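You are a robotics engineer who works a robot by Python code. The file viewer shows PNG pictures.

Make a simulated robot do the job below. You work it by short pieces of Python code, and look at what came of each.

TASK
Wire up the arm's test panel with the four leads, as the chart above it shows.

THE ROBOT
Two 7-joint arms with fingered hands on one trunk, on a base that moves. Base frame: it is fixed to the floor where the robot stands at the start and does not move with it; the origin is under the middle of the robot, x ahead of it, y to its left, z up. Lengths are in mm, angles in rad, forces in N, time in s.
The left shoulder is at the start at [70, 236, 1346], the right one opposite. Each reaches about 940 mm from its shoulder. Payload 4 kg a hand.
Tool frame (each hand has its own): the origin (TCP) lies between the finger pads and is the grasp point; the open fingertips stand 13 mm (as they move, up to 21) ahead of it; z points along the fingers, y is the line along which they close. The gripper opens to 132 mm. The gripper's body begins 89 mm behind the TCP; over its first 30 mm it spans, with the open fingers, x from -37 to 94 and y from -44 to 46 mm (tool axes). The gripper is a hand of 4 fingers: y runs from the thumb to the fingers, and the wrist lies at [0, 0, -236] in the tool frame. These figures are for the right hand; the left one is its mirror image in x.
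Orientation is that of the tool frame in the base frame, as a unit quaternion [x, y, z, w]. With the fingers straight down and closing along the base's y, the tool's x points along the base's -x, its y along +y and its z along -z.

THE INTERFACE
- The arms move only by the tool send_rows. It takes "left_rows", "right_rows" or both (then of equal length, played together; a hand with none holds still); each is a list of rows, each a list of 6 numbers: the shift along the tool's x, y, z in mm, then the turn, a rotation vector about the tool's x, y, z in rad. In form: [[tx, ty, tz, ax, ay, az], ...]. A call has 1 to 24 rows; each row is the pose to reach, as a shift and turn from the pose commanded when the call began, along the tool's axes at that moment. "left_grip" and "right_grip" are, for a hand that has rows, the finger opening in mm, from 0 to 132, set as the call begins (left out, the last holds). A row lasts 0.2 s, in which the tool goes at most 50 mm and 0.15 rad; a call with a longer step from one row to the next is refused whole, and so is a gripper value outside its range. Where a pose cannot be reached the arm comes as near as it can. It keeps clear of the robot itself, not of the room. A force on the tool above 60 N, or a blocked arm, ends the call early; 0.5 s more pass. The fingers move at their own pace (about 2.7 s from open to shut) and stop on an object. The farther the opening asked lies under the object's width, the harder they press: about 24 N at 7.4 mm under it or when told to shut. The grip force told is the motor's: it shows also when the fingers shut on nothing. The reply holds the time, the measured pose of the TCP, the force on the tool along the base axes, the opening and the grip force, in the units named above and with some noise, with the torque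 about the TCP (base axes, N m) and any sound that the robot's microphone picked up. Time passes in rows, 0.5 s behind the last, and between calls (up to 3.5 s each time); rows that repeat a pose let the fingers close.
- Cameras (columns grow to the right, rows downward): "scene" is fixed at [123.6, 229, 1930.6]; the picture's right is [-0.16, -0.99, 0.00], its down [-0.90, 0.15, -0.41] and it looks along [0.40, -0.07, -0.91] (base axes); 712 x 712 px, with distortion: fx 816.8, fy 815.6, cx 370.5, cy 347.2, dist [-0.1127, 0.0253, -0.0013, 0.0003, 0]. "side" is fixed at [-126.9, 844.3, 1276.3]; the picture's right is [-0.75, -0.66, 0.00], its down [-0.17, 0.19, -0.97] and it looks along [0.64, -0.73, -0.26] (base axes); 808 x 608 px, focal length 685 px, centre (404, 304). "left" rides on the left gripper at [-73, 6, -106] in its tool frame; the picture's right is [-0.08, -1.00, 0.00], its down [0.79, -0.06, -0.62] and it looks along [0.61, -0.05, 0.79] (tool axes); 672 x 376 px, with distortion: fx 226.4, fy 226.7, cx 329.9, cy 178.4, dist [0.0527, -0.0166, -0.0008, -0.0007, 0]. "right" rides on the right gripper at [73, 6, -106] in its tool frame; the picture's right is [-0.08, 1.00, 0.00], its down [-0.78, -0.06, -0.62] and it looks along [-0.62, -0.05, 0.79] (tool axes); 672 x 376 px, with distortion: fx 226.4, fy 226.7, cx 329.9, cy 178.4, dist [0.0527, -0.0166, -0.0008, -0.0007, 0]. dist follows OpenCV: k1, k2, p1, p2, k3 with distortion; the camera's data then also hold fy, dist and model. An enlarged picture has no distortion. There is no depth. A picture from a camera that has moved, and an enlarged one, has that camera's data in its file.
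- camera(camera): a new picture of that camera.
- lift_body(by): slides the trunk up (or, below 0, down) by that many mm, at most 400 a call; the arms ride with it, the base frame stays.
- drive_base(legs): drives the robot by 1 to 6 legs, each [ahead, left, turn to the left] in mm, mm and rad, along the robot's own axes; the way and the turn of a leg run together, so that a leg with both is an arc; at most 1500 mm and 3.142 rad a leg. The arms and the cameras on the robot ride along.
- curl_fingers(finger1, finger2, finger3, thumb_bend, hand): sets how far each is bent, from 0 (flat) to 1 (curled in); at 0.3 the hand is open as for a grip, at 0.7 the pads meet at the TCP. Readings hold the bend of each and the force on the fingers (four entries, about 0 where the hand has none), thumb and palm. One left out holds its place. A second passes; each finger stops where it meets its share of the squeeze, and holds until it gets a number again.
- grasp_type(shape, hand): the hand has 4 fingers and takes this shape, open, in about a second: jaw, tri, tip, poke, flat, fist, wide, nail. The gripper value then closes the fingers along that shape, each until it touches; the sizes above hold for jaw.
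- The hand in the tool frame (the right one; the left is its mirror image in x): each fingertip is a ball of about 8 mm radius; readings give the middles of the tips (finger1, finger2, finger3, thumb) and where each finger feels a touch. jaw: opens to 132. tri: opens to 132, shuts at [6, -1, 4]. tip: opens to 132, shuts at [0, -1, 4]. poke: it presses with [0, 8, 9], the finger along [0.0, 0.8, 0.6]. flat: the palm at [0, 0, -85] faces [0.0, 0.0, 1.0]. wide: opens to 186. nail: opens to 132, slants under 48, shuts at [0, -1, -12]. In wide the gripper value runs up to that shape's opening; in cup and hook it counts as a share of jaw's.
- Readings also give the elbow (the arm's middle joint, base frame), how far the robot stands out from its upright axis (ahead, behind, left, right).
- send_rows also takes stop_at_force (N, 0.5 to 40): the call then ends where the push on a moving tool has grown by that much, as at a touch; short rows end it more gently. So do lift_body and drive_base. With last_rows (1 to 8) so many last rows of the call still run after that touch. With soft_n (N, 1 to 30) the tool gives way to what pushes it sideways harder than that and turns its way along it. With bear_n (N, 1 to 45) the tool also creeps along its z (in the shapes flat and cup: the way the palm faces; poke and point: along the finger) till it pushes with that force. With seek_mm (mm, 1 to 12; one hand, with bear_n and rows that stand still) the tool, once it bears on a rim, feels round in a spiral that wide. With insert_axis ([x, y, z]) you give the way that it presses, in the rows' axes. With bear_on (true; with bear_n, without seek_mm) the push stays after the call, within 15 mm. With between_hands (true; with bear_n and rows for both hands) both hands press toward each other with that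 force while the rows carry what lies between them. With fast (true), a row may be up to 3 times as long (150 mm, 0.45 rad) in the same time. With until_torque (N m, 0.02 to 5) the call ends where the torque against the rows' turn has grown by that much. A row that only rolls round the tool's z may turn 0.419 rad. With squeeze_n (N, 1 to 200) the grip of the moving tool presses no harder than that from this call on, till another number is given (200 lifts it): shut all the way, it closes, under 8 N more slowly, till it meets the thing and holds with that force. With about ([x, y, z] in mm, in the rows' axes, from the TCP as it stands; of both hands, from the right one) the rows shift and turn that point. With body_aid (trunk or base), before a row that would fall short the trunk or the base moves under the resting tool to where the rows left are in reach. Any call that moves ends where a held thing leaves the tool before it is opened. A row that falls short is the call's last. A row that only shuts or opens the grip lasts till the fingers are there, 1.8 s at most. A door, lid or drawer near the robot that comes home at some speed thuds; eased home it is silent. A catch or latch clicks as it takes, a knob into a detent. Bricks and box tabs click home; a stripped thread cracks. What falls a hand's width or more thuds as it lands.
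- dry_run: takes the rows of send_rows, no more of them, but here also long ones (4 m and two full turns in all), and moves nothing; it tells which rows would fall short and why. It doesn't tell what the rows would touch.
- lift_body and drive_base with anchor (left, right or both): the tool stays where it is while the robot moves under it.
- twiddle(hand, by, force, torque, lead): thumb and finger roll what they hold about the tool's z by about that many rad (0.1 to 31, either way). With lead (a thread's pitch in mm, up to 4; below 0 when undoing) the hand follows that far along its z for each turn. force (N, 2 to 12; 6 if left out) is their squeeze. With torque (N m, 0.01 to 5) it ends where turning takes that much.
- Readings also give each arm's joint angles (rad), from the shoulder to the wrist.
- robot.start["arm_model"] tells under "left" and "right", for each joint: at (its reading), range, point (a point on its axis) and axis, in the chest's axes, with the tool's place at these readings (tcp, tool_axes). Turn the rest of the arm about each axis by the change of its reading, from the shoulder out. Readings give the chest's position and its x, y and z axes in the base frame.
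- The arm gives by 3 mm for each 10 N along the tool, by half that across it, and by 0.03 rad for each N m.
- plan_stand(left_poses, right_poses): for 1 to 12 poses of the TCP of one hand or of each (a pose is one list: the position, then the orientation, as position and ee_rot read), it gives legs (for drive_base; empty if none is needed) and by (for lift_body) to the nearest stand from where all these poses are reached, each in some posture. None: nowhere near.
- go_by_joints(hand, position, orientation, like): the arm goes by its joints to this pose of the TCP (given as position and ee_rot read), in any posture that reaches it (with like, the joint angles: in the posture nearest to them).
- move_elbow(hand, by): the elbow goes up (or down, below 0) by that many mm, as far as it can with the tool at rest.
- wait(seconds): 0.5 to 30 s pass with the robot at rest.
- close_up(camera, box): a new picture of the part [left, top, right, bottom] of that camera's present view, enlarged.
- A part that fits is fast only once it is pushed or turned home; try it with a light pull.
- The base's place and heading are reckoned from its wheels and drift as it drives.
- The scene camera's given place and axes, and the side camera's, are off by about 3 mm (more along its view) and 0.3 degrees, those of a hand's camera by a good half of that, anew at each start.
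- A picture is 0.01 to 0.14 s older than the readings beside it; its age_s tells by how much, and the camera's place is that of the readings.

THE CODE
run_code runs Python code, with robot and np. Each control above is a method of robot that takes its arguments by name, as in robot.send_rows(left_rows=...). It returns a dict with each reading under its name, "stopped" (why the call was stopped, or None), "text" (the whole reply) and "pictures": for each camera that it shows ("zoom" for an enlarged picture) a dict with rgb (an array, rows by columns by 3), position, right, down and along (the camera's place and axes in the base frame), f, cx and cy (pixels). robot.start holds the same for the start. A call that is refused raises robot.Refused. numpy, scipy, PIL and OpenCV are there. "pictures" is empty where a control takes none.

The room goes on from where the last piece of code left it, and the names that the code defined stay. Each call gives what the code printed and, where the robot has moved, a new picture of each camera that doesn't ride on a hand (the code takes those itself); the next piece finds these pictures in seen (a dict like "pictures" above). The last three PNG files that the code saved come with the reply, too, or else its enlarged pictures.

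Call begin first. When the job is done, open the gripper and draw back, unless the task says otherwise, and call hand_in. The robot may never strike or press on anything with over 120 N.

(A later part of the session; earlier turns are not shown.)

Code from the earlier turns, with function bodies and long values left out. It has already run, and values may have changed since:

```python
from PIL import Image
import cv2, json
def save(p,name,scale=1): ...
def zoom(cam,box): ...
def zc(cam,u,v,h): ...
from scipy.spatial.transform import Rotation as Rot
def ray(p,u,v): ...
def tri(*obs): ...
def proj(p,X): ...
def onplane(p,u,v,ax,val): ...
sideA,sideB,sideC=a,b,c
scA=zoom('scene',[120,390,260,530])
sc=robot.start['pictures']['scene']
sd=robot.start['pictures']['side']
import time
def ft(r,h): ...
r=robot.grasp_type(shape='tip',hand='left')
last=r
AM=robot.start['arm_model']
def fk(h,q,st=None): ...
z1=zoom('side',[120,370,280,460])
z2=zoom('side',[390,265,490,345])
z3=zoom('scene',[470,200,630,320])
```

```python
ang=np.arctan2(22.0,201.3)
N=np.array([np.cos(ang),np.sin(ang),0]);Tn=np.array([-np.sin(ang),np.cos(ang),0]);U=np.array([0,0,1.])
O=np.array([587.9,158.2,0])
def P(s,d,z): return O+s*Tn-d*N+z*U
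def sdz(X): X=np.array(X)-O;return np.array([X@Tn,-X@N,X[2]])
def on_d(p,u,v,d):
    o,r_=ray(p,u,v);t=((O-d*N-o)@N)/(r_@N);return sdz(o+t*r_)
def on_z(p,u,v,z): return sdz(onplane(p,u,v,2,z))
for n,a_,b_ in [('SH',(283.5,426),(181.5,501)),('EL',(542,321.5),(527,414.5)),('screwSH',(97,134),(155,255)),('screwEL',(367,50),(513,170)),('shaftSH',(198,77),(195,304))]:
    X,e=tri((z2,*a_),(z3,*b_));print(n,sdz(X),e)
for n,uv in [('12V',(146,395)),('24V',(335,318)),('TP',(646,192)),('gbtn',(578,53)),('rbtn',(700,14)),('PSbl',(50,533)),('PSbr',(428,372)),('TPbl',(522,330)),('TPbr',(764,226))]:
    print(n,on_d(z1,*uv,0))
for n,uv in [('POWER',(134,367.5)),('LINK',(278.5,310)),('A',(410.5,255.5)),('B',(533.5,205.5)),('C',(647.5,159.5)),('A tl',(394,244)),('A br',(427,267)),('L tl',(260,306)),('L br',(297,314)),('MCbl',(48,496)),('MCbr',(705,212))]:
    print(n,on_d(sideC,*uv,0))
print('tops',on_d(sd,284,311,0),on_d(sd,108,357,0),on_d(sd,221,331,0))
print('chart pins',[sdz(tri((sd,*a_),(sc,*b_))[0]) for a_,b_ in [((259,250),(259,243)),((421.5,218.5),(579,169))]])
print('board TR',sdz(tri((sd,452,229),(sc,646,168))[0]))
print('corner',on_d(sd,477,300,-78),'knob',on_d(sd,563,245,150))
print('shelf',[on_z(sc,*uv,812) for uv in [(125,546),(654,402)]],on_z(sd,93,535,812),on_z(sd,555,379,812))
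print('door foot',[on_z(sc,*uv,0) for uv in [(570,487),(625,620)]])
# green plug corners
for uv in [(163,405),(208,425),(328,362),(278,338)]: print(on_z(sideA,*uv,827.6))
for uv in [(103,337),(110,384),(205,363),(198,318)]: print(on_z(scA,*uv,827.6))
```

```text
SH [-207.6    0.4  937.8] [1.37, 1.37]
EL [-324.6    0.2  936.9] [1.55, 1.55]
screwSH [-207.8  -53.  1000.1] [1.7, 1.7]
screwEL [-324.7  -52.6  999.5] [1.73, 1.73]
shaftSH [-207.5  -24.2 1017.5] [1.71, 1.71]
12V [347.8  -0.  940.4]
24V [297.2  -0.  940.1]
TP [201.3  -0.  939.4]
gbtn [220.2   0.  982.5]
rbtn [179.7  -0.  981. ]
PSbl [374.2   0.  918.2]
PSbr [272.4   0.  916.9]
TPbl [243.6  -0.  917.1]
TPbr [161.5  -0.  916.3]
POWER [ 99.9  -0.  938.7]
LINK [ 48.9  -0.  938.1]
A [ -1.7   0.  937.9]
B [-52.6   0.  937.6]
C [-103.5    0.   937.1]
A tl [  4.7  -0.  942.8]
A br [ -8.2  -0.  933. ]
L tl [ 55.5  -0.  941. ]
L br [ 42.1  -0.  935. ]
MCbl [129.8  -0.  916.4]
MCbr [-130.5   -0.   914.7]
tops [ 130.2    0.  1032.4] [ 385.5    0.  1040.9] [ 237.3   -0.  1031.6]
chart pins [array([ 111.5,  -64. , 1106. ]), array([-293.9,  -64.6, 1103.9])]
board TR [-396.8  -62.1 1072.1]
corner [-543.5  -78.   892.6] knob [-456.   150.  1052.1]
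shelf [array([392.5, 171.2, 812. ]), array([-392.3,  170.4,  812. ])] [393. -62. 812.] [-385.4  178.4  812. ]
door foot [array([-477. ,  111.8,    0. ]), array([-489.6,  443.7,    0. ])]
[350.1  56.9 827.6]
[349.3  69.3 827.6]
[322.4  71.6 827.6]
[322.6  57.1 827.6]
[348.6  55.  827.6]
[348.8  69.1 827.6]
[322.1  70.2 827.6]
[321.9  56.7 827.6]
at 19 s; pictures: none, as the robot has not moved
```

```python
from scipy.optimize import least_squares
def toolR(h,psi,al):
    # psi: plug heading from the panel normal (deg, + to the left); al: lean of the fingers from vertical (deg)
    p=np.cos(np.radians(psi))*N+np.sin(np.radians(psi))*Tn;a=np.radians(al)
    z=np.sin(a)*p-np.cos(a)*U;x=np.cos(a)*p+np.sin(a)*U
    if h=='left':x=-x
    return np.array([x,np.cross(z,x),z]).T
def ik(h,pos,R,q0,st=None,w=1e-3):
    lo,hi=np.array(AM[h]['range']).T
    def f(q):
        T,A,_,_=fk(h,q,st)
        return np.r_[(T-pos)/200,Rot.from_matrix(A@R.T).as_rotvec(),w*(q-q0)]
    s=least_squares(f,np.clip(q0,lo+1e-3,hi-1e-3),bounds=(lo,hi),max_nfev=60)
    return s.x,np.linalg.norm(s.fun[:6])
def margin(h,q):
    lo,hi=np.array(AM[h]['range']).T;return np.minimum(q-lo,hi-q).min()
rng=np.random.default_rng(0)
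def explore(h,pos,R,n=25,st=None):
    lo,hi=np.array(AM[h]['range']).T;out=[]
    for i in range(n):
        q,e=ik(h,pos,R,lo+(hi-lo)*rng.uniform(.1,.9,7),st)
        if e<3e-3: out.append((margin(h,q),q,sdz(fk(h,q,st)[2][3])))
    out.sort(key=lambda t:-t[0]);return out
np.set_printoptions(precision=2,suppress=True,linewidth=160)
st=dict(last);st['chest position']=list(np.array(last['chest position'])+100*Tn)
t0=time.time()
for h,name,pos,R in [('right','pick',P(-179,88,821),toolR('right',-90,40)),('right','EL',P(-325,20,938),toolR('right',0,40)),('right','POW',P(100,20,938),toolR('right',0,40)),
                     ('left','pick',P(200,63,821),toolR('left',90,40)),('left','C',P(-101,20,938),toolR('left',0,40)),('left','24',P(297,20,938),toolR('left',0,40))]:
    print(h,name)
    for m,q,e in explore(h,pos,R,20,st)[:7]: print('  ',round(m,2),q,e.round())
print(time.time()-t0)
```

```text
right pick
   0.05 [ 0.55  0.06 -0.93  1.19 -0.22 -1.95 -2.3 ] [-254.  359. 1059.]
   0.04 [ 0.54  0.03 -0.83  1.17 -0.45 -1.96 -2.13] [-246.  361. 1058.]
   0.04 [ 0.54  0.03 -0.83  1.17 -0.47 -1.96 -2.12] [-245.  361. 1058.]
   0.0 [ 1.34 -0.36 -2.57  0.83 -1.39  0.16 -0.39] [-129.  240. 1247.]
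   0.0 [ 1.3  -0.33 -2.43  0.77 -1.47  0.03 -0.45] [-139.  241. 1235.]
   0.0 [ 1.3  -0.33 -2.43  0.77 -1.47  0.03 -0.45] [-139.  241. 1235.]
right EL
   0.45 [ 0.13  0.05  0.26  1.88 -0.84 -1.24  2.11] [-267.  486. 1006.]
   0.43 [ 0.13  0.02  0.27  1.88 -0.82 -1.25  2.06] [-260.  486. 1005.]
   0.33 [ 0.12 -0.07  0.32  1.89 -0.69 -1.29  1.85] [-229.  484. 1005.]
   0.32 [ 0.12 -0.08  0.32  1.89 -0.67 -1.29  1.83] [-226.  484. 1005.]
   0.28 [ 1.32  1.04 -1.8   1.9  -0.53 -0.65 -2.72] [-538.  394. 1288.]
   0.26 [ 0.12 -0.14  0.34  1.9  -0.54 -1.31  1.65] [-205.  482. 1007.]
   0.17 [ 0.22  0.59 -0.2   1.87 -0.95 -0.98  2.83] [-431.  484. 1067.]
right POW
   0.37 [ 0.67 -0.03 -1.25  1.5   0.12 -1.45  2.61] [-219.  332. 1080.]
   0.36 [ 0.66 -0.04 -1.25  1.5   0.22 -1.45  2.52] [-216.  335. 1078.]
   0.36 [ 0.66 -0.04 -1.25  1.5   0.23 -1.45  2.51] [-216.  335. 1078.]
   0.34 [ 0.89 -0.06 -1.26  1.39 -0.98 -1.35 -2.56] [-213.  280. 1135.]
   0.32 [ 0.62 -0.09 -1.27  1.46  0.6  -1.43  2.16] [-199.  346. 1071.]
   0.29 [ 0.6  -0.11 -1.27  1.44  0.72 -1.41  2.03] [-190.  351. 1068.]
   0.28 [ 0.59 -0.12 -1.26  1.44  0.77 -1.41  1.98] [-186.  353. 1068.]
left pick
   0.09 [ 1.41 -0.05 -2.47  1.07 -1.38  0.08 -0.27] [ 160.  175. 1265.]
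   0.02 [ 0.47  0.29 -0.83  1.35  0.03 -1.99 -2.48] [ 289.  326. 1053.]
   0.02 [ 0.44  0.25 -0.73  1.35 -0.19 -1.99 -2.33] [ 281.  332. 1048.]
   0.01 [ 0.53  0.31 -0.99  1.33  0.35 -2.   -2.7 ] [ 294.  313. 1062.]
   0.0 [ 1.35  0.   -2.33  1.03 -1.47 -0.05 -0.32] [ 174.  176. 1250.]
   0.0 [ 0.42  0.2  -0.59  1.32 -0.49 -2.01 -2.12] [ 267.  337. 1043.]
   0.0 [ 1.35  0.   -2.33  1.03 -1.47 -0.05 -0.32] [ 174.  176. 1250.]
left C
   0.47 [ 0.66  0.12 -1.29  1.61  0.71 -1.54  2.24] [ 222.  286. 1076.]
   0.46 [ 0.66  0.14 -1.27  1.63  0.55 -1.54  2.37] [ 228.  285. 1076.]
   0.46 [ 0.66  0.15 -1.26  1.63  0.51 -1.54  2.4 ] [ 230.  285. 1076.]
   0.46 [ 0.66  0.15 -1.24  1.64  0.41 -1.55  2.49] [ 233.  285. 1076.]
   0.26 [ 0.76  0.08 -1.03  1.52 -1.21 -1.51 -2.4 ] [ 206.  256. 1105.]
   0.24 [ 0.77  0.08 -1.03  1.52 -1.22 -1.5  -2.38] [ 205.  255. 1106.]
   0.24 [ 0.69  0.12 -1.03  1.59 -0.84 -1.54 -2.76] [ 222.  271. 1089.]
left 24
   0.47 [-0.02  0.07  0.44  2.05 -0.95 -1.24  2.29] [ 268.  482. 1000.]
   0.39 [-0.01 -0.01  0.48  2.05 -0.89 -1.27  2.14] [241. 481. 998.]
   0.25 [ 0.01 -0.15  0.53  2.07 -0.67 -1.31  1.8 ] [ 193.  480. 1000.]
   0.22 [ 1.71  1.19 -2.34  2.08 -0.4  -0.75 -2.53] [ 528.  320. 1345.]
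   0.16 [ 0.02 -0.24  0.54  2.08 -0.42 -1.33  1.5 ] [ 161.  479. 1006.]
   0.12 [ 0.03 -0.28  0.53  2.09 -0.28 -1.33  1.34] [ 147.  477. 1009.]
   0.07 [-1.08  2.33  0.21  2.09 -0.13 -0.71 -2.24] [ 454.  251. 1432.]
10.772480010986328
at 19 s; pictures: none, as the robot has not moved
```

```python
def rotm(a,t):
    K=np.array([[0,-a[2],a[1]],[a[2],0,-a[0]],[-a[1],a[0],0]]);return np.eye(3)+np.sin(t)*K+(1-np.cos(t))*K@K
AX={h:[np.array(a)/np.linalg.norm(a) for a in AM[h]['axis']] for h in AM}
PT={h:np.array(AM[h]['point'],float) for h in AM}
LIM={h:np.array(AM[h]['range']).T for h in AM}
def fk(h,q,st=None):
    st=st or last
    m=AM[h];R=np.eye(3);p=np.zeros(3);pts=np.zeros((7,3));axs=np.zeros((7,3))
    for i in range(7):
        a=AX[h][i];c=PT[h][i]
        pts[i]=R@c+p;axs[i]=R@a
        Ri=rotm(a,q[i]-m['at'][i]);p=R@(c-Ri@c)+p;R=R@Ri
    T=R@np.array(m['tcp'])+p;A=R@np.array(m['tool_axes']).T
    C=np.array(st['chest axes']).T;o=np.array(st['chest position'])
    return C@T+o,C@A,pts@C.T+o,axs@C.T
def ik(h,pos,R,q0,st=None,it=60,center=0.0):
    lo,hi=LIM[h];q=np.clip(np.array(q0,float),lo+1e-3,hi-1e-3)
    for k in range(it):
        T,A,pts,axs=fk(h,q,st)
        e=np.r_[(pos-T)/300,cv2.Rodrigues(R@A.T)[0].ravel()]
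        J=np.vstack([np.cross(axs,T-pts).T/300,axs.T])
        Jp=J.T@np.linalg.inv(J@J.T+1e-4*np.eye(6))
        dq=Jp@e
        if center and k<it-6:
            g=np.exp(-(q-lo)/.15)-np.exp(-(hi-q)/.15)
            gn=(np.eye(7)-Jp@J)@g;dq=dq+center*gn/(np.linalg.norm(g)+1e-6)
        elif np.linalg.norm(e)<2e-4: break
        m=np.abs(dq).max()
        if m>.4:dq*=.4/m
        q=np.clip(q+dq,lo+1e-3,hi-1e-3)
    return q,np.linalg.norm(e)
def explore(h,pos,R,n=25,st=None):
    lo,hi=LIM[h];out=[]
    for i in range(n):
        q,e=ik(h,pos,R,lo+(hi-lo)*rng.uniform(.1,.9,7),st,center=.15)
        if e<3e-3 and all(np.abs(q-o[1]).max()>.5 for o in out): out.append((margin(h,q),q,sdz(fk(h,q,st)[2][3])))
    out.sort(key=lambda t:-t[0]);return out
t0=time.time()
for dz in [100,0,-150,-300]:
    st=dict(last);st['chest position']=list(np.array(last['chest position'])+dz*U)
    print('== dz',dz)
    for h,name,pos,R in [('left','pickL',P(200,63,821),toolR('left',90,35)),('left','pickR',P(-179,88,821),toolR('left',-90,35)),('left','C',P(-101,20,938),toolR('left',0,35)),('left','EL',P(-325,20,938),toolR('left',0,35))]:
        print(h,name)
        for m,q,e in explore(h,pos,R,25,st)[:4]: print('  ',round(m,2),q,e.round())
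print(time.time()-t0)
```

```text
== dz 100
left pickL
   0.42 [ 0.43  0.36 -0.59  1.07 -0.78 -1.59 -1.87] [ 219.  334. 1155.]
   0.39 [ 0.35  0.37 -0.65  1.18 -0.08 -1.62 -2.48] [ 224.  359. 1143.]
   0.3 [ 0.4   0.17 -0.71  0.92  1.17 -1.48  2.66] [ 153.  346. 1137.]
   0.21 [ 1.13  0.24 -2.17  0.87 -1.25 -0.3  -0.6 ] [ 157.  198. 1284.]
left pickR
   0.73 [ 0.82  0.33 -1.48  1.07 -0.67 -0.02  2.15] [ 187.  248. 1217.]
   0.51 [ 0.52  0.19 -0.75  0.98 -0.96 -0.4   1.65] [ 158.  312. 1157.]
   0.39 [ 0.36 -0.01 -0.22  0.96 -1.02 -0.79  1.25] [ 107.  357. 1131.]
   0.13 [ 0.26 -0.27  0.24  1.04 -0.8  -1.16  0.7 ] [  35.  400. 1129.]
left C
   0.64 [ 0.32  0.24 -0.94  1.63  0.48 -1.29  2.16] [ 176.  374. 1126.]
   0.55 [ 0.96  0.38 -1.51  1.57 -0.92 -1.1  -2.27] [ 203.  223. 1255.]
left EL
   0.12 [ 0.64 -0.28 -1.18  0.93  0.32 -1.24  2.56] [ -13.  318. 1191.]
   0.11 [ 0.98 -0.29 -1.51  0.8  -0.76 -1.06 -2.45] [ -25.  252. 1267.]
== dz 0
left pickL
   0.15 [ 1.45  0.32 -2.35  1.31 -1.32 -0.16 -0.37] [ 183.  167. 1282.]
   0.12 [ 0.29  0.41 -0.5   1.51 -0.16 -1.88 -2.53] [ 244.  373. 1043.]
   0.09 [ 0.29  0.3  -0.29  1.46 -0.7  -1.92 -2.17] [ 214.  373. 1034.]
   0.01 [ 0.56  0.52 -1.14  1.37  1.12 -1.99  2.91] [ 259.  312. 1085.]
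left pickR
   0.65 [ 0.93  0.47 -1.43  1.41 -0.81 -0.12  2.35] [ 231.  231. 1156.]
left C
   0.45 [ 0.44  0.29 -0.94  1.85  0.41 -1.56  2.23] [ 191.  338. 1046.]
   0.37 [ 1.64  0.2  -2.12  1.78 -1.1  -0.64 -1.46] [ 136.  158. 1353.]
   0.2 [ 0.45  0.15 -0.58  1.76 -1.23 -1.58 -2.8 ] [ 149.  329. 1046.]
left EL
   0.16 [ 0.91 -0.24 -1.11  1.07 -0.94 -1.4  -2.57] [  -6.  251. 1153.]
   0.09 [ 0.67 -0.31 -1.16  1.12  0.79 -1.45  2.06] [ -23.  312. 1102.]
   0.07 [ 1.28 -0.33 -1.63  0.93 -1.25 -0.83 -1.87] [ -41.  219. 1252.]
== dz -150
left pickL
   0.09 [ 1.86  0.35 -2.46  1.68 -1.37  0.06 -0.26] [ 198.  172. 1269.]
left pickR
   0.33 [ 1.15  0.56 -1.35  1.72 -1.04 -0.11  2.67] [ 258.  204. 1076.]
   0.02 [ 0.28 -0.33 -0.23  1.74  0.86 -1.99 -0.38] [ -0. 400. 891.]
left C
   0.38 [ 2.1   0.16 -2.16  1.97 -1.09 -0.28 -1.29] [ 130.  197. 1357.]
   0.07 [ 0.46  0.02 -0.51  2.02 -0.3  -1.93  2.46] [106. 328. 897.]
   0.07 [ 0.65  0.24 -0.86  2.02  0.42 -1.94  2.13] [168. 278. 935.]
left EL
   0.14 [ 0.91 -0.27 -1.14  1.35  0.61 -1.82  2.21] [ -14.  253. 1006.]
   0.09 [ 1.01 -0.32 -1.29  1.22  1.16 -1.88  1.79] [ -33.  246. 1033.]
   0.02 [ 1.87 -0.38 -1.94  1.17 -1.3  -0.17 -1.46] [ -57.  224. 1275.]
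== dz -300
left pickL
   0.04 [ 2.26  0.33 -2.52  1.83 -1.41  0.33 -0.35] [ 197.  222. 1237.]
left pickR
   0.06 [ 1.42  0.56 -1.25  1.83 -1.23  0.07  2.94] [ 258.  183. 1009.]
   0.06 [ 2.22  0.39 -2.4   1.92 -0.22  0.34 -2.94] [ 213.  220. 1228.]
left C
   0.38 [ 2.45  0.2  -2.12  1.95 -1.08  0.09 -1.36] [ 151.  271. 1303.]
left EL
   0.01 [ 2.27 -0.4  -1.99  1.18 -1.24  0.25 -1.46] [ -54.  280. 1234.]
4.38033390045166
at 19 s; pictures: none, as the robot has not moved
```

```python
pl=robot.camera(camera='left')['pictures']['left'];save(pl,'a.png',1.5)
save(zoom('scene',[330,400,712,712]),'b.png')
save(zoom('side',[480,0,808,608]),'c.png')
```

```text
at 19 s; pictures: a.png, b.png, c.png
```

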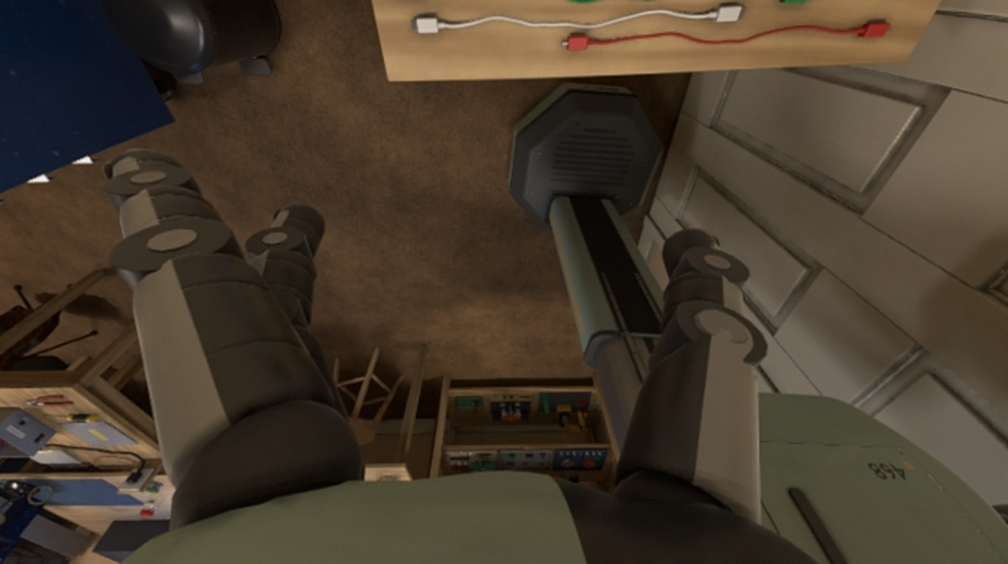

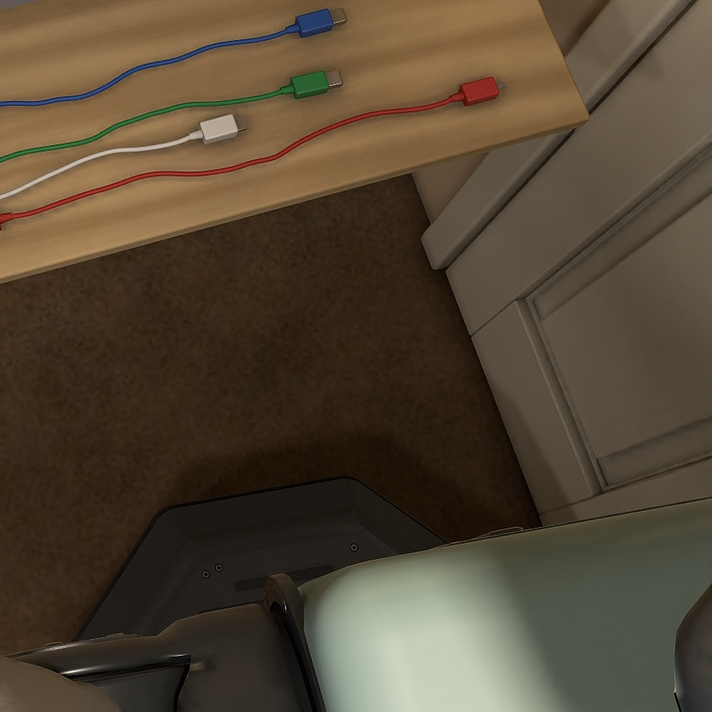

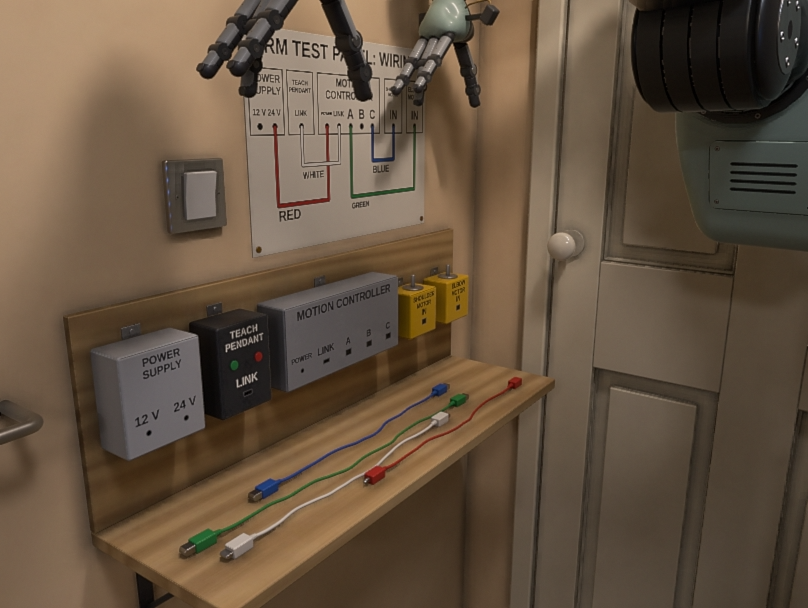

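```python
print('cart',on_z(pl,115,80,800),on_z(pl,115,80,0),'rear bench',on_z(pl,340,255,0))
def show(r,hs=('left','right')):
    global last; last=r
    if r['stopped']: print('STOPPED',r['stopped'])
    for h in hs:
        print(h,'sdz',sdz(r[h+'_position']).round(1),'q',r[h+'_joint angles'],'elbow',sdz(r[h+'_elbow']).round(),'F',r[h+'_wrist_force'],'w',r[h+'_gripper_width'],r[h+'_gripper_force'])
r=robot.drive_base(legs=[[-330,200,0]]);show(r);print(r['robot x, y, heading'])
r=robot.lift_body(by=100);show(r);print(r['chest position'],r['trunk travel left (down, up)'])
```

```text
cart [771.6 229.1 800. ] [1475.82  429.75    0.  ] rear bench [ 181.38 2244.      0.  ]
left sdz [ 462.8  453.2 1312.9] q [-0.035, 2.531, 0.269, 1.977, -1.204, 0.925, -2.391] elbow [ 553.  749. 1638.] F [-0.4, 0.3, -0.5] w 131.8 0.0
right sdz [  -3.4  329.6 1318. ] q [2.396, 0.024, -2.255, 1.126, -1.464, 1.0, 0.852] elbow [-112.  612. 1588.] F [0.1, 0.1, 0.7] w 131.9 0.1
[-333.6, 199.0, -0.005]
left sdz [ 461.1  451.8 1412.2] q [-0.035, 2.527, 0.269, 1.979, -1.203, 0.923, -2.389] elbow [ 554.  750. 1733.] F [0.1, -1.0, 0.7] w 131.8 0.1
right sdz [  -4.4  327.8 1416. ] q [2.395, 0.024, -2.255, 1.127, -1.463, 0.998, 0.853] elbow [-116.  611. 1689.] F [0.3, 0.3, 0.8] w 131.9 0.0
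[-323.8, 201.1, 1446.2] [-925.0, 15.0]
at 23 s; pictures: scene, side
```

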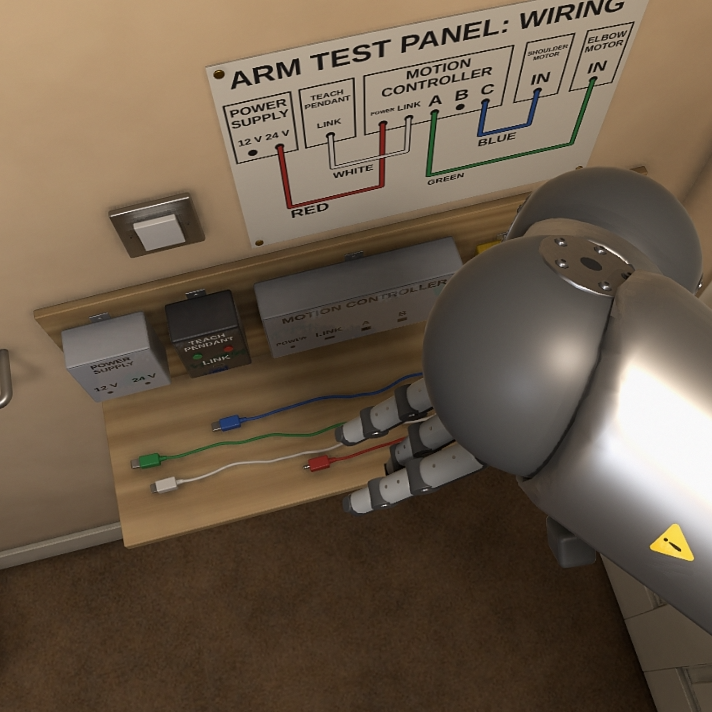

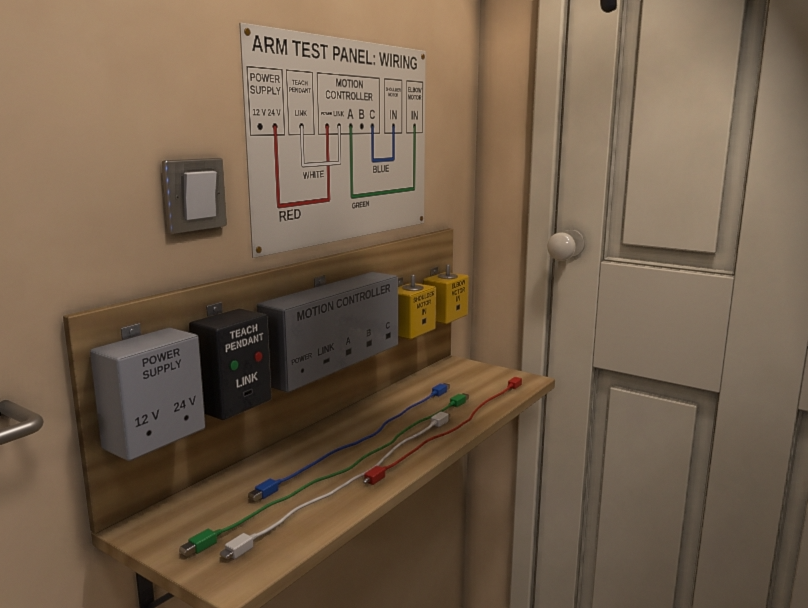

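```python
def stand(s,d,z=1446,hd=None):
    hd=ang if hd is None else hd
    return {'chest position':P(s,d,z),'chest axes':Rot.from_euler('z',hd).as_matrix().T}
def path(h,wps,q0,st,n=8,center=.05):
    q=np.array(q0,float);res=[]
    for a_,b_ in zip(wps[:-1],wps[1:]):
        for k in range(n+1):
            w=np.array(a_)+(np.array(b_)-np.array(a_))*k/n
            qn,e=ik(h,P(*w[:3]),toolR(h,w[3],w[4]),q,st,it=14,center=center)
            res.append((margin(h,qn),e,np.abs(qn-q).max(),qn));q=qn
    return res
for d0 in [520,600,680]:
  st=stand(0,d0);print('== d',d0)
  for h,wps in [('left',[(200,63,821,90,35),(200,120,940,90,35),(-101,60,940,0,35),(297,20,940,0,35),(330,104,821,90,45)]),('right',[(-179,88,821,-90,35),(-179,120,940,-90,35),(-325,20,940,0,35),(100,20,940,0,35),(-97,104,821,-90,45)])]:
    for m,q,e in explore(h,P(*wps[0][:3]),toolR(h,*wps[0][3:]),20,st)[:3]:
        res=path(h,wps,q,st)
        print(h,q,'minmargin',round(min(x[0] for x in res),2),'err',round(max(x[1] for x in res),3))
        for k in (17,26,35): print('      ',res[k][3],sdz(fk(h,res[k][3],st)[2][3]).round())
```

```text
== d 520
left [ 0.35  0.24 -0.94  1.26  0.03 -1.75 -2.39] minmargin 0.0 err 0.15
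       [ 0.66  0.09 -1.39  1.59 -0.81 -1.48 -2.52] [ 235.  235. 1176.]
       [ 1.26  1.09 -2.13  1.99 -0.21 -0.79 -2.74] [ 529.  282. 1376.]
       [ 0.26  0.44 -0.8   1.35 -0.58 -1.78 -1.9 ] [ 361.  350. 1139.]
left [ 0.35  0.19 -0.77  1.21 -0.58 -1.76 -1.92] minmargin 0.0 err 0.162
       [ 0.66  0.09 -1.39  1.58 -0.83 -1.47 -2.5 ] [ 234.  234. 1176.]
       [ 1.26  1.09 -2.13  1.99 -0.21 -0.79 -2.74] [ 529.  282. 1376.]
       [ 0.26  0.44 -0.8   1.35 -0.58 -1.78 -1.9 ] [ 361.  350. 1139.]
left [ 0.46  0.09 -1.23  0.97  1.31 -1.76  2.84] minmargin 0.0 err 0.766
       [ 0.54  0.08 -1.56  1.59  0.79 -1.48  2.34] [ 231.  274. 1149.]
       [-0.25  0.29  0.09  1.97 -0.54 -1.05  2.22] [ 338.  504. 1118.]
       [ 0.15 -0.25 -0.08  1.09  1.47 -0.56  1.96] [ 146.  372. 1119.]
right [ 0.33  0.23 -1.01  1.31  0.1  -1.8  -2.38] minmargin 0.0 err 0.178
       [ 0.76  1.2  -1.51  1.97 -0.29 -0.75 -2.97] [-550.  347. 1335.]
       [ 0.78  0.05 -1.42  1.46 -0.92 -1.35 -2.39] [-224.  206. 1202.]
       [ 0.43 -0.05 -1.1   0.96 -0.23 -1.89 -1.97] [-193.  295. 1139.]
right [ 0.33  0.11 -0.67  1.16 -0.99 -1.83 -1.55] minmargin 0.0 err 0.194
       [ 0.82  1.2  -1.59  1.97 -0.27 -0.75 -2.95] [-550.  341. 1341.]
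       [ 0.78  0.05 -1.42  1.46 -0.93 -1.35 -2.37] [-223.  205. 1203.]
       [ 0.43 -0.05 -1.1   0.96 -0.23 -1.89 -1.97] [-193.  295. 1139.]
right [ 1.14 -0.1  -2.33  1.02 -1.36 -0.21 -0.22] minmargin 0.08 err 0.0
       [ 1.49  1.05 -2.43  1.97 -0.11 -0.72 -2.68] [-529.  267. 1408.]
       [ 0.81  0.04 -1.44  1.45 -0.99 -1.33 -2.3 ] [-220.  199. 1209.]
       [ 0.43 -0.05 -1.09  0.96 -0.24 -1.89 -1.95] [-192.  295. 1139.]
== d 600
left [ 0.6   0.08 -0.83  0.81 -0.63 -1.58 -1.9 ] minmargin 0.0 err 0.085
       [ 0.85  0.04 -1.44  1.36 -0.85 -1.25 -2.45] [ 218.  270. 1220.]
       [ 1.3   0.95 -2.06  1.76 -0.35 -0.64 -2.64] [ 500.  321. 1374.]
       [ 0.49  0.33 -0.86  1.02 -0.71 -1.65 -1.83] [ 323.  356. 1161.]
left [ 0.56 -0.18 -0.73  0.52  1.09 -1.32  2.77] minmargin 0.0 err 0.337
       [ 0.47 -0.   -1.24  1.41  0.57 -1.33  2.25] [ 204.  367. 1142.]
       [-0.01  0.29  0.03  1.75 -0.54 -1.06  2.19] [ 334.  504. 1114.]
       [ 0.45  0.14 -1.01  0.8   1.21 -1.51  2.75] [ 257.  366. 1142.]
right [ 0.49  0.1  -0.88  0.99 -0.16 -1.68 -2.27] minmargin 0.0 err 0.067
       [ 0.9   1.06 -1.51  1.74 -0.44 -0.65 -2.9 ] [-524.  378. 1324.]
       [ 1.02 -0.02 -1.6   1.21 -0.91 -1.03 -2.28] [-197.  238. 1266.]
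       [ 0.66 -0.24 -1.06  0.45 -0.28 -1.64 -2.  ] [-127.  319. 1195.]
right [ 0.52 -0.19 -0.83  0.58  1.21 -1.39  2.73] minmargin 0.0 err 0.565
       [-0.01  0.16  0.21  1.73 -0.55 -1.09  1.99] [-298.  504. 1104.]
       [ 0.5  -0.05 -1.14  1.3   0.41 -1.27  2.31] [-193.  356. 1150.]
       [ 0.65 -0.4  -1.07  0.18  0.52 -1.5   3.  ] [ -76.  335. 1210.]
right [ 1.   -0.23 -2.13  0.36 -1.35 -0.29 -0.74] minmargin 0.0 err 0.0
       [ 1.4   0.97 -2.2   1.75 -0.29 -0.58 -2.63] [-508.  322. 1392.]
       [ 1.03 -0.03 -1.61  1.2  -0.91 -1.03 -2.27] [-197.  237. 1267.]
       [ 0.66 -0.24 -1.06  0.45 -0.28 -1.64 -2.  ] [-127.  319. 1195.]
== d 680
right [ 0.79 -0.16 -0.86  0.29 -0.05 -1.36 -2.44] minmargin 0.0 err 0.179
       [ 1.1   0.89 -1.67  1.46 -0.48 -0.5  -2.83] [-486.  398. 1333.]
       [ 1.14 -0.14 -1.71  0.86 -0.78 -0.75 -2.38] [-157.  308. 1300.]
       [ 0.8  -0.4  -1.05  0.04  0.   -1.45 -2.33] [ -76.  380. 1243.]
right [ 0.97 -0.35  2.26  0.21  0.17  1.11  0.82] minmargin 0.0 err 5.514
       [ 1.   -0.08 -2.56  0.04  1.47  2.01  0.84] [-193.  337. 1239.]
       [ 0.84 -0.4  -2.56  0.04  1.47  1.86  0.32] [ -86.  397. 1219.]
       [ 1.22 -0.36 -2.56  0.04  0.4   1.58  0.87] [ -97.  324. 1312.]
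at 23 s; pictures: none, as the robot has not moved
```

```python
print('handle',sdz(tri((seen['side'],38,424),(seen['scene'],4,400))[0]))
st0=robot.start.copy();st0=dict(st0);st0['chest position']=list(np.array(robot.start['chest position'])+100*U)
# plan at the old stand
for m,q,e in explore('left',P(-179,88,821),toolR('left',-90,35),25,st0)[:3]:
    wps=[(-179,88,821,-90,35),(-179,120,940,-90,35),(-325,60,940,0,35),(-325,20,940,0,35),(-207,20,940,0,35),(-100,150,1050,-45,35)]
    res=path('left',wps,q,st0)
    print(q,'minmargin',round(min(x[0] for x in res),2),'err',round(max(x[1] for x in res),3))
    for k in (8,17,26,35,44): print('      ',res[k][3],sdz(fk('left',res[k][3],st0)[2][3]).round())
qa=np.array(last['left_joint angles'])
qb=np.array([0.55,0.25,-1.1,1.75,0.0,-0.9,2.2])
T,A,_,_=fk('left',qb);print(sdz(T),A)
for k in np.linspace(0,1,11):
    T,A,pts,_=fk('left',qa+(qb-qa)*k);print(round(k,1),sdz(T).round(),sdz(pts[3]).round(),sdz(pts[5]).round())
```

```text
handle [466.59   1.27 997.43]
[ 0.82  0.33 -1.48  1.07 -0.67 -0.02  2.15] minmargin 0.0 err 0.026
       [ 0.89  0.52 -1.38  1.58 -0.85 -0.21  2.41] [ 250.  241. 1251.]
       [ 0.6  -0.23 -1.29  1.07  0.39 -1.33  2.58] [   3.  325. 1178.]
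       [ 0.64 -0.27 -1.19  0.94  0.3  -1.25  2.59] [ -11.  316. 1191.]
       [ 0.5   0.05 -1.13  1.38  0.44 -1.33  2.36] [ 101.  330. 1147.]
       [-0.29 -0.4  -0.07  2.26 -0.41 -1.52  1.15] [   3.  583. 1131.]
[ 0.25 -0.32  0.29  1.06 -0.72 -1.2   0.58] minmargin 0.0 err 0.842
       [ 0.18 -0.4   0.55  1.71 -0.9  -1.78  0.53] [   4.  436. 1129.]
       [ 0.52 -0.32 -1.2   0.99  0.73 -1.24  2.18] [ -22.  354. 1173.]
       [ 0.63 -0.29 -1.18  0.93  0.35 -1.24  2.52] [ -14.  320. 1190.]
       [ 0.5   0.05 -1.13  1.38  0.45 -1.33  2.36] [ 101.  330. 1147.]
       [-0.29 -0.4  -0.07  2.26 -0.41 -1.52  1.15] [   3.  583. 1131.]
[ -61.46  331.69 1085.75] [[-0.37  0.6   0.71]
 [ 0.35  0.8  -0.49]
 [-0.86  0.07 -0.51]]
0.0 [ 461.  456. 1415.] [ 555.  749. 1734.] [ 462.  456. 1651.]
0.1 [ 500.  413. 1377.] [ 619.  757. 1682.] [ 537.  451. 1608.]
0.2 [ 522.  372. 1328.] [ 668.  760. 1615.] [ 590.  445. 1542.]
0.3 [ 524.  333. 1270.] [ 699.  756. 1539.] [ 613.  437. 1463.]
0.4 [ 501.  298. 1209.] [ 709.  745. 1460.] [ 605.  427. 1378.]
0.5 [ 453.  268. 1151.] [ 699.  727. 1381.] [ 564.  416. 1299.]
0.6 [ 379.  248. 1102.] [ 669.  704. 1309.] [ 493.  407. 1233.]
0.7 [ 284.  240. 1067.] [ 621.  678. 1248.] [ 400.  406. 1189.]
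0.8 [ 172.  249. 1052.] [ 558.  652. 1202.] [ 291.  416. 1170.]
0.9 [  54.  279. 1059.] [ 485.  630. 1173.] [ 178.  442. 1176.]
1.0 [ -61.  332. 1086.] [ 405.  614. 1161.] [  71.  486. 1206.]
at 23 s; pictures: none, as the robot has not moved
```

```python
def quat(R): return Rot.from_matrix(R).as_quat().tolist()
def Rof(r,h): return Rot.from_quat(r[h+'_ee_rot']).as_matrix()
pos=P(-20,130,1060)+np.array([-328,200,0]);R=toolR('left',-45,35)
q,e=ik('left',pos,R,[0.7,0.3,-1.3,1.5,-0.2,-0.8,2.3],center=.03);print(q,e)
for k in np.linspace(0,1,6):
    T,A,pts,_=fk('left',qa+(q-qa)*k);print(round(k,1),sdz(T).round(),sdz(pts[3]).round(),sdz(pts[5]).round())
try:
    r=robot.go_by_joints(hand='left',position=pos.tolist(),orientation=quat(R),like=q.tolist());show(r);print(r['text'][:200])
except robot.Refused as ex: print(ex)
```

```text
[ 0.23  0.6  -0.33  2.24 -1.47 -0.82  3.  ] 0.10686146813901354
0.0 [ 461.  456. 1415.] [ 555.  749. 1734.] [ 462.  456. 1651.]
0.2 [ 525.  438. 1326.] [ 652.  751. 1639.] [ 547.  465. 1559.]
0.4 [ 529.  431. 1215.] [ 703.  747. 1514.] [ 567.  475. 1444.]
0.6 [ 468.  429. 1116.] [ 700.  734. 1379.] [ 522.  486. 1338.]
0.8 [ 354.  428. 1058.] [ 644.  715. 1258.] [ 428.  502. 1270.]
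1.0 [ 211.  431. 1063.] [ 543.  696. 1168.] [ 309.  529. 1255.]
it found no way there; nothing moved
at 23 s; pictures: scene, side
```

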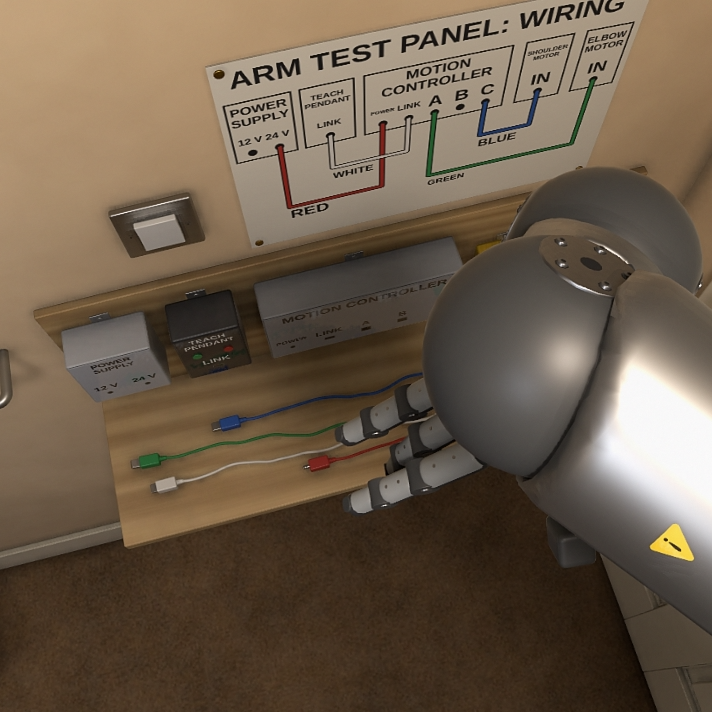

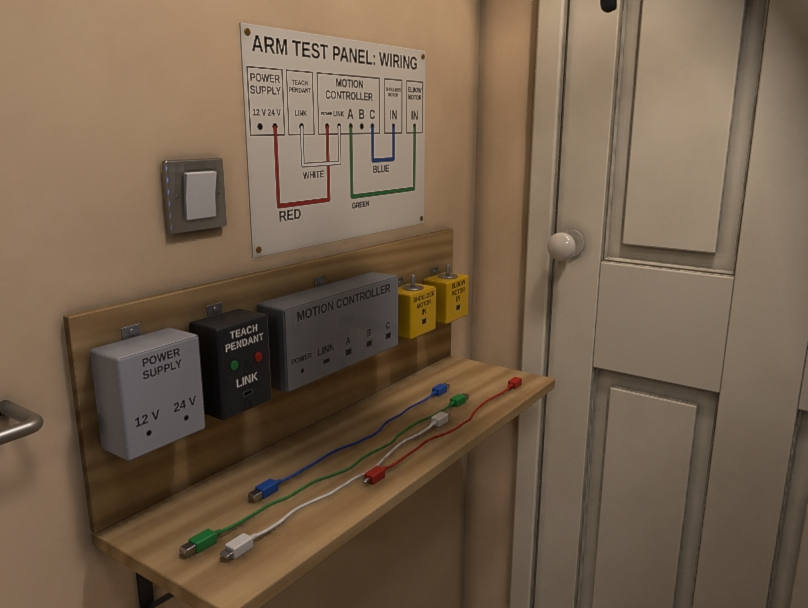

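```python
def gojoints(h,qb,n=3):
    qa=np.array(last[h+'_joint angles'])
    for k in range(1,n+1):
        q=qa+(np.array(qb)-qa)*k/n
        T,A,_,_=fk(h,q)
        try:
            r=robot.go_by_joints(hand=h,position=T.tolist(),orientation=quat(A),like=q.tolist());show(r,[h]);print('   asked',q)
        except robot.Refused as ex:
            print(k,ex);return False
        if r['stopped'] or np.abs(np.array(r[h+'_joint angles'])-q).max()>.6: return False
    return True
qb,e=ik('left',P(-160,140,960),toolR('left',-60,35),[0.7,0.3,-1.3,1.5,-0.2,-0.8,2.3],st0,center=.02);print(qb,e)
for k in np.linspace(0,1,7):
    T,A,pts,_=fk('left',qa+(qb-qa)*k);print(round(k,1),sdz(T).round(),sdz(pts[3]).round(),sdz(pts[5]).round())
if e<.003: gojoints('left',qb,3)
```

```text
[ 0.34  0.47 -0.81  1.88 -0.91 -0.84  2.55] 9.849339674801204e-06
0.0 [ 461.  456. 1415.] [ 555.  749. 1734.] [ 462.  456. 1651.]
0.2 [ 529.  417. 1339.] [ 645.  754. 1649.] [ 564.  454. 1569.]
0.3 [ 550.  392. 1228.] [ 698.  751. 1539.] [ 607.  453. 1449.]
0.5 [ 506.  380. 1108.] [ 707.  738. 1418.] [ 581.  452. 1320.]
0.7 [ 399.  381. 1008.] [ 671.  716. 1303.] [ 489.  455. 1214.]
0.8 [246. 402. 954.] [ 594.  691. 1210.] [ 350.  472. 1154.]
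1.0 [ 74. 445. 961.] [ 488.  669. 1152.] [ 192.  512. 1154.]
left sdz [ 551.   391.5 1227. ] q [0.126, 1.834, -0.106, 1.958, -1.127, 0.333, -0.744] elbow [ 699.  756. 1538.] F [-0.3, -0.7, -0.2] w 131.8 0.1
   asked [ 0.09  1.84 -0.09  1.95 -1.11  0.34 -0.74]
left sdz [ 399.9  380.9 1006.3] q [0.199, 1.162, -0.438, 1.929, -0.998, -0.253, 0.909] elbow [ 670.  721. 1305.] F [-0.2, 0.2, -0.6] w 131.8 0.0
   asked [ 0.22  1.15 -0.45  1.91 -1.01 -0.25  0.9 ]
left sdz [ 74.1 444.7 960. ] q [0.314, 0.454, -0.775, 1.892, -0.925, -0.853, 2.529] elbow [ 486.  676. 1146.] F [-0.1, 0.9, -0.4] w 131.8 0.0
   asked [ 0.34  0.47 -0.81  1.88 -0.91 -0.84  2.55]
at 32 s; pictures: scene, side
```

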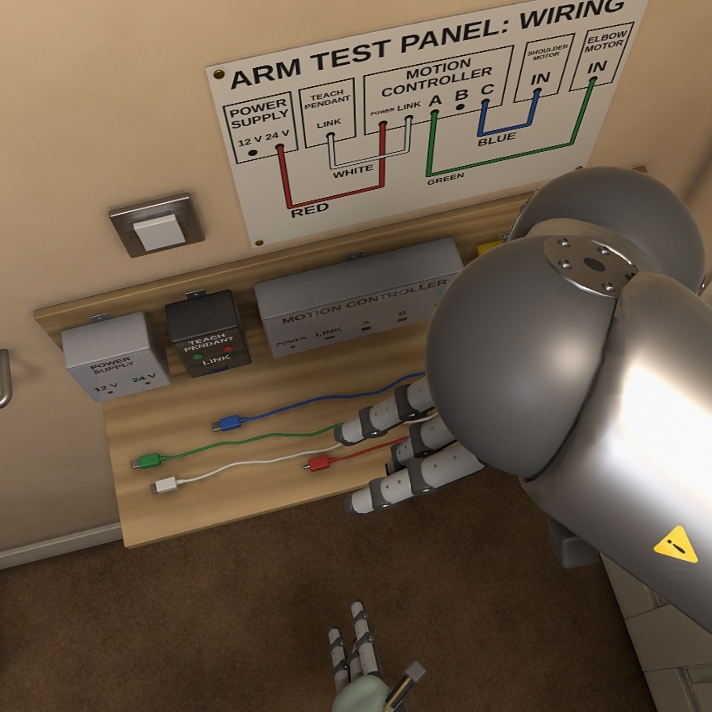

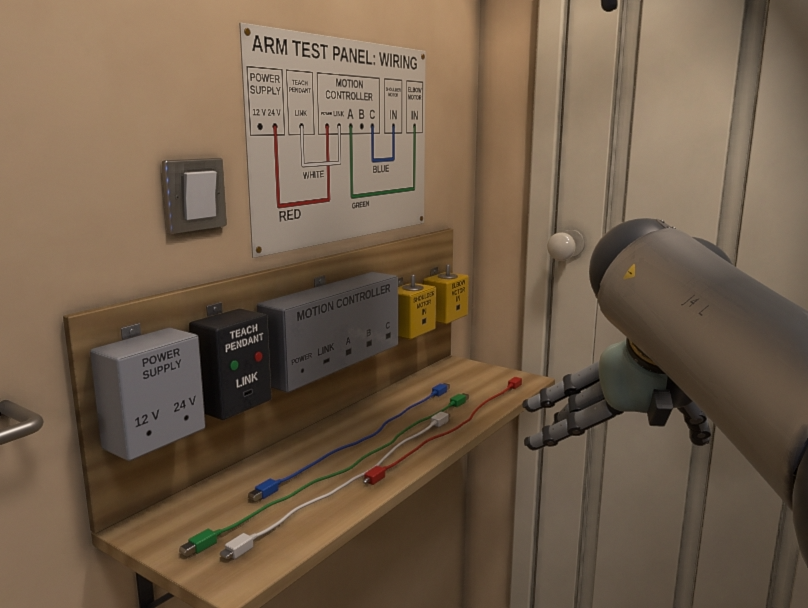

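```python
from PIL import ImageDraw
def mark(p,pts,name,scale=1):
    im=Image.fromarray(p['rgb']).resize((int(p['rgb'].shape[1]*scale),int(p['rgb'].shape[0]*scale)),Image.LANCZOS);d=ImageDraw.Draw(im)
    for X in pts:
        u,v=proj(p,X)*scale;d.line([u-5,v,u+5,v],fill=(0,255,255));d.line([u,v-5,u,v+5],fill=(0,255,255))
    im.save(name)
def tool2b(r,h,v): return np.array(r[h+'_position'])+Rof(r,h)@np.array(v,float)
pts=[tool2b(last,'left',v) for v in last['left_fingertips']+[[0,0,-236],[-73,6,-106],[0,0,-89]]]
z=zoom('side',[510,200,790,460]);mark(z,pts,'a.png');print(z['f'],np.linalg.norm(pts[4]-z['position']))
z=zoom('scene',[300,580,440,712]);mark(z,pts,'b.png')
```

```text
1602.5 594.2399309851521
at 32 s; pictures: a.png, b.png
```

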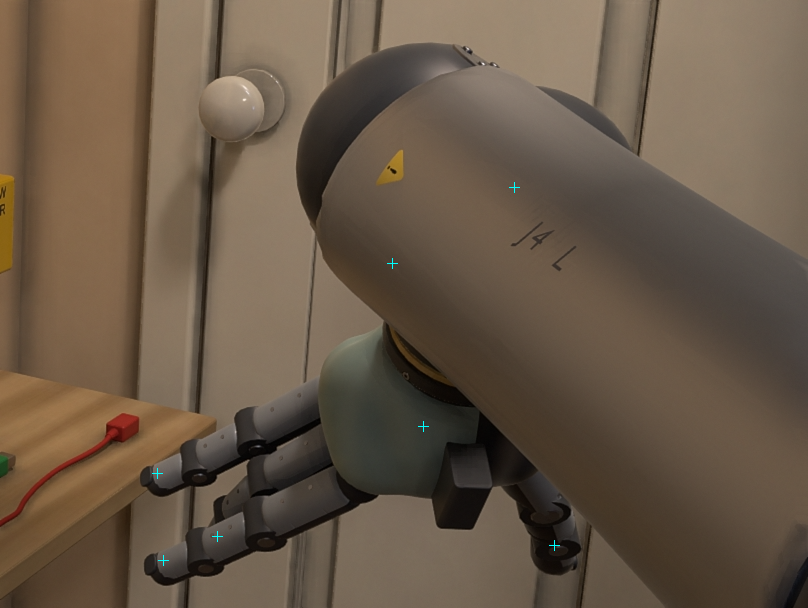

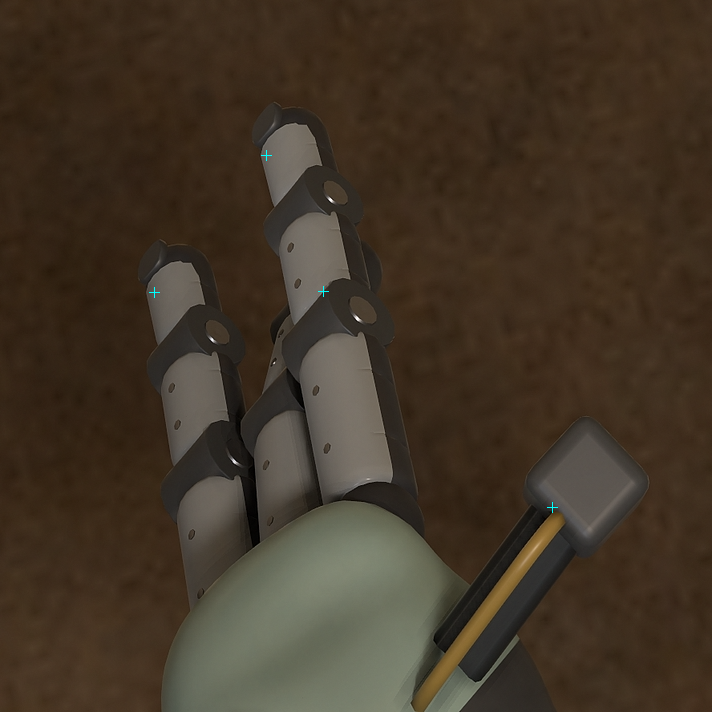

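```python
def rows_to(h,pos,R,step=25,astep=0.09,r=None):
    r=r or last
    p0=np.array(r[h+'_position']);R0=Rof(r,h)
    t=R0.T@(np.array(pos)-p0);w=Rot.from_matrix(R0.T@R).as_rotvec()
    n=int(max(1,np.ceil(np.linalg.norm(t)/step),np.ceil(np.linalg.norm(w)/astep)))
    return [list(map(float,np.r_[t,w]*k/n)) for k in range(1,n+1)]
def move(h,pos,R=None,step=25,astep=0.09,hold=1,quiet=False,grip=None,**kw):
    global last
    R=Rof(last,h) if R is None else R
    for it in range(8):
        rows=rows_to(h,pos,R,step,astep);done=len(rows)+hold<=24
        rows=rows+[rows[-1]]*hold if done else rows[:22]
        a={h+'_rows':rows}
        if grip is not None:a[h+'_grip']=grip
        r=robot.send_rows(**a,**kw);last=r
        if r['stopped'] or done:break
    if not quiet or r['stopped']:
        show(r,[h]);print('   err',(sdz(r[h+'_position'])-sdz(pos)).round(1),np.degrees(Rot.from_matrix(Rof(r,h)@R.T).as_rotvec()).round(1))
    return r
def dry(h,pos,R):
    return robot.dry_run(**{h+'_rows':rows_to(h,pos,R,60,.2)})['text']
p=np.array(last['right_position'])+[-70,0,0]
print(dry('right',p,Rof(last,'right')))
move('right',p)
r=robot.send_rows(left_rows=[[0]*6],left_grip=32);show(r)
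r=robot.drive_base(legs=[[0,-195,0],[280,0,0]]);show(r);print(r['robot x, y, heading'])
```

```text
every row is in reach
right fingertips at the last pose, as now bent (base frame): [[168.0, 221.0, 1430.0], [191.0, 192.0, 1412.0], [214.0, 221.0, 1429.0], [191.0, 43.0, 1414.0]]
right sdz [   5.2  398.4 1417.8] q [2.534, 0.195, -2.154, 1.543, -1.299, 0.944, 1.19] elbow [-167.  656. 1721.] F [-0.3, 0.5, 0.1] w 131.9 0.1
   err [ 1.2  0.2 -0.2] [-0.   0.1 -0.1]
left sdz [ 73.2 443.5 959.9] q [0.316, 0.452, -0.773, 1.888, -0.929, -0.852, 2.529] elbow [ 486.  676. 1146.] F [0.7, 0.4, 0.1] w 33.6 0.0
right sdz [   5.   398.8 1418.2] q [2.534, 0.195, -2.154, 1.543, -1.299, 0.944, 1.19] elbow [-167.  656. 1721.] F [0.1, 0.6, -0.7] w 131.9 0.0
left sdz [-150.2  186.9  959.1] q [0.314, 0.454, -0.773, 1.89, -0.927, -0.852, 2.527] elbow [ 262.  417. 1147.] F [-0.9, -0.3, -0.1] w 33.6 0.0
right sdz [-220.3  142.6 1418. ] q [2.536, 0.197, -2.152, 1.546, -1.299, 0.944, 1.192] elbow [-389.  397. 1722.] F [0.7, 0.5, 0.9] w 131.9 0.0
[-46.2, 1.9, 0.002]
at 41 s; pictures: scene, side
```

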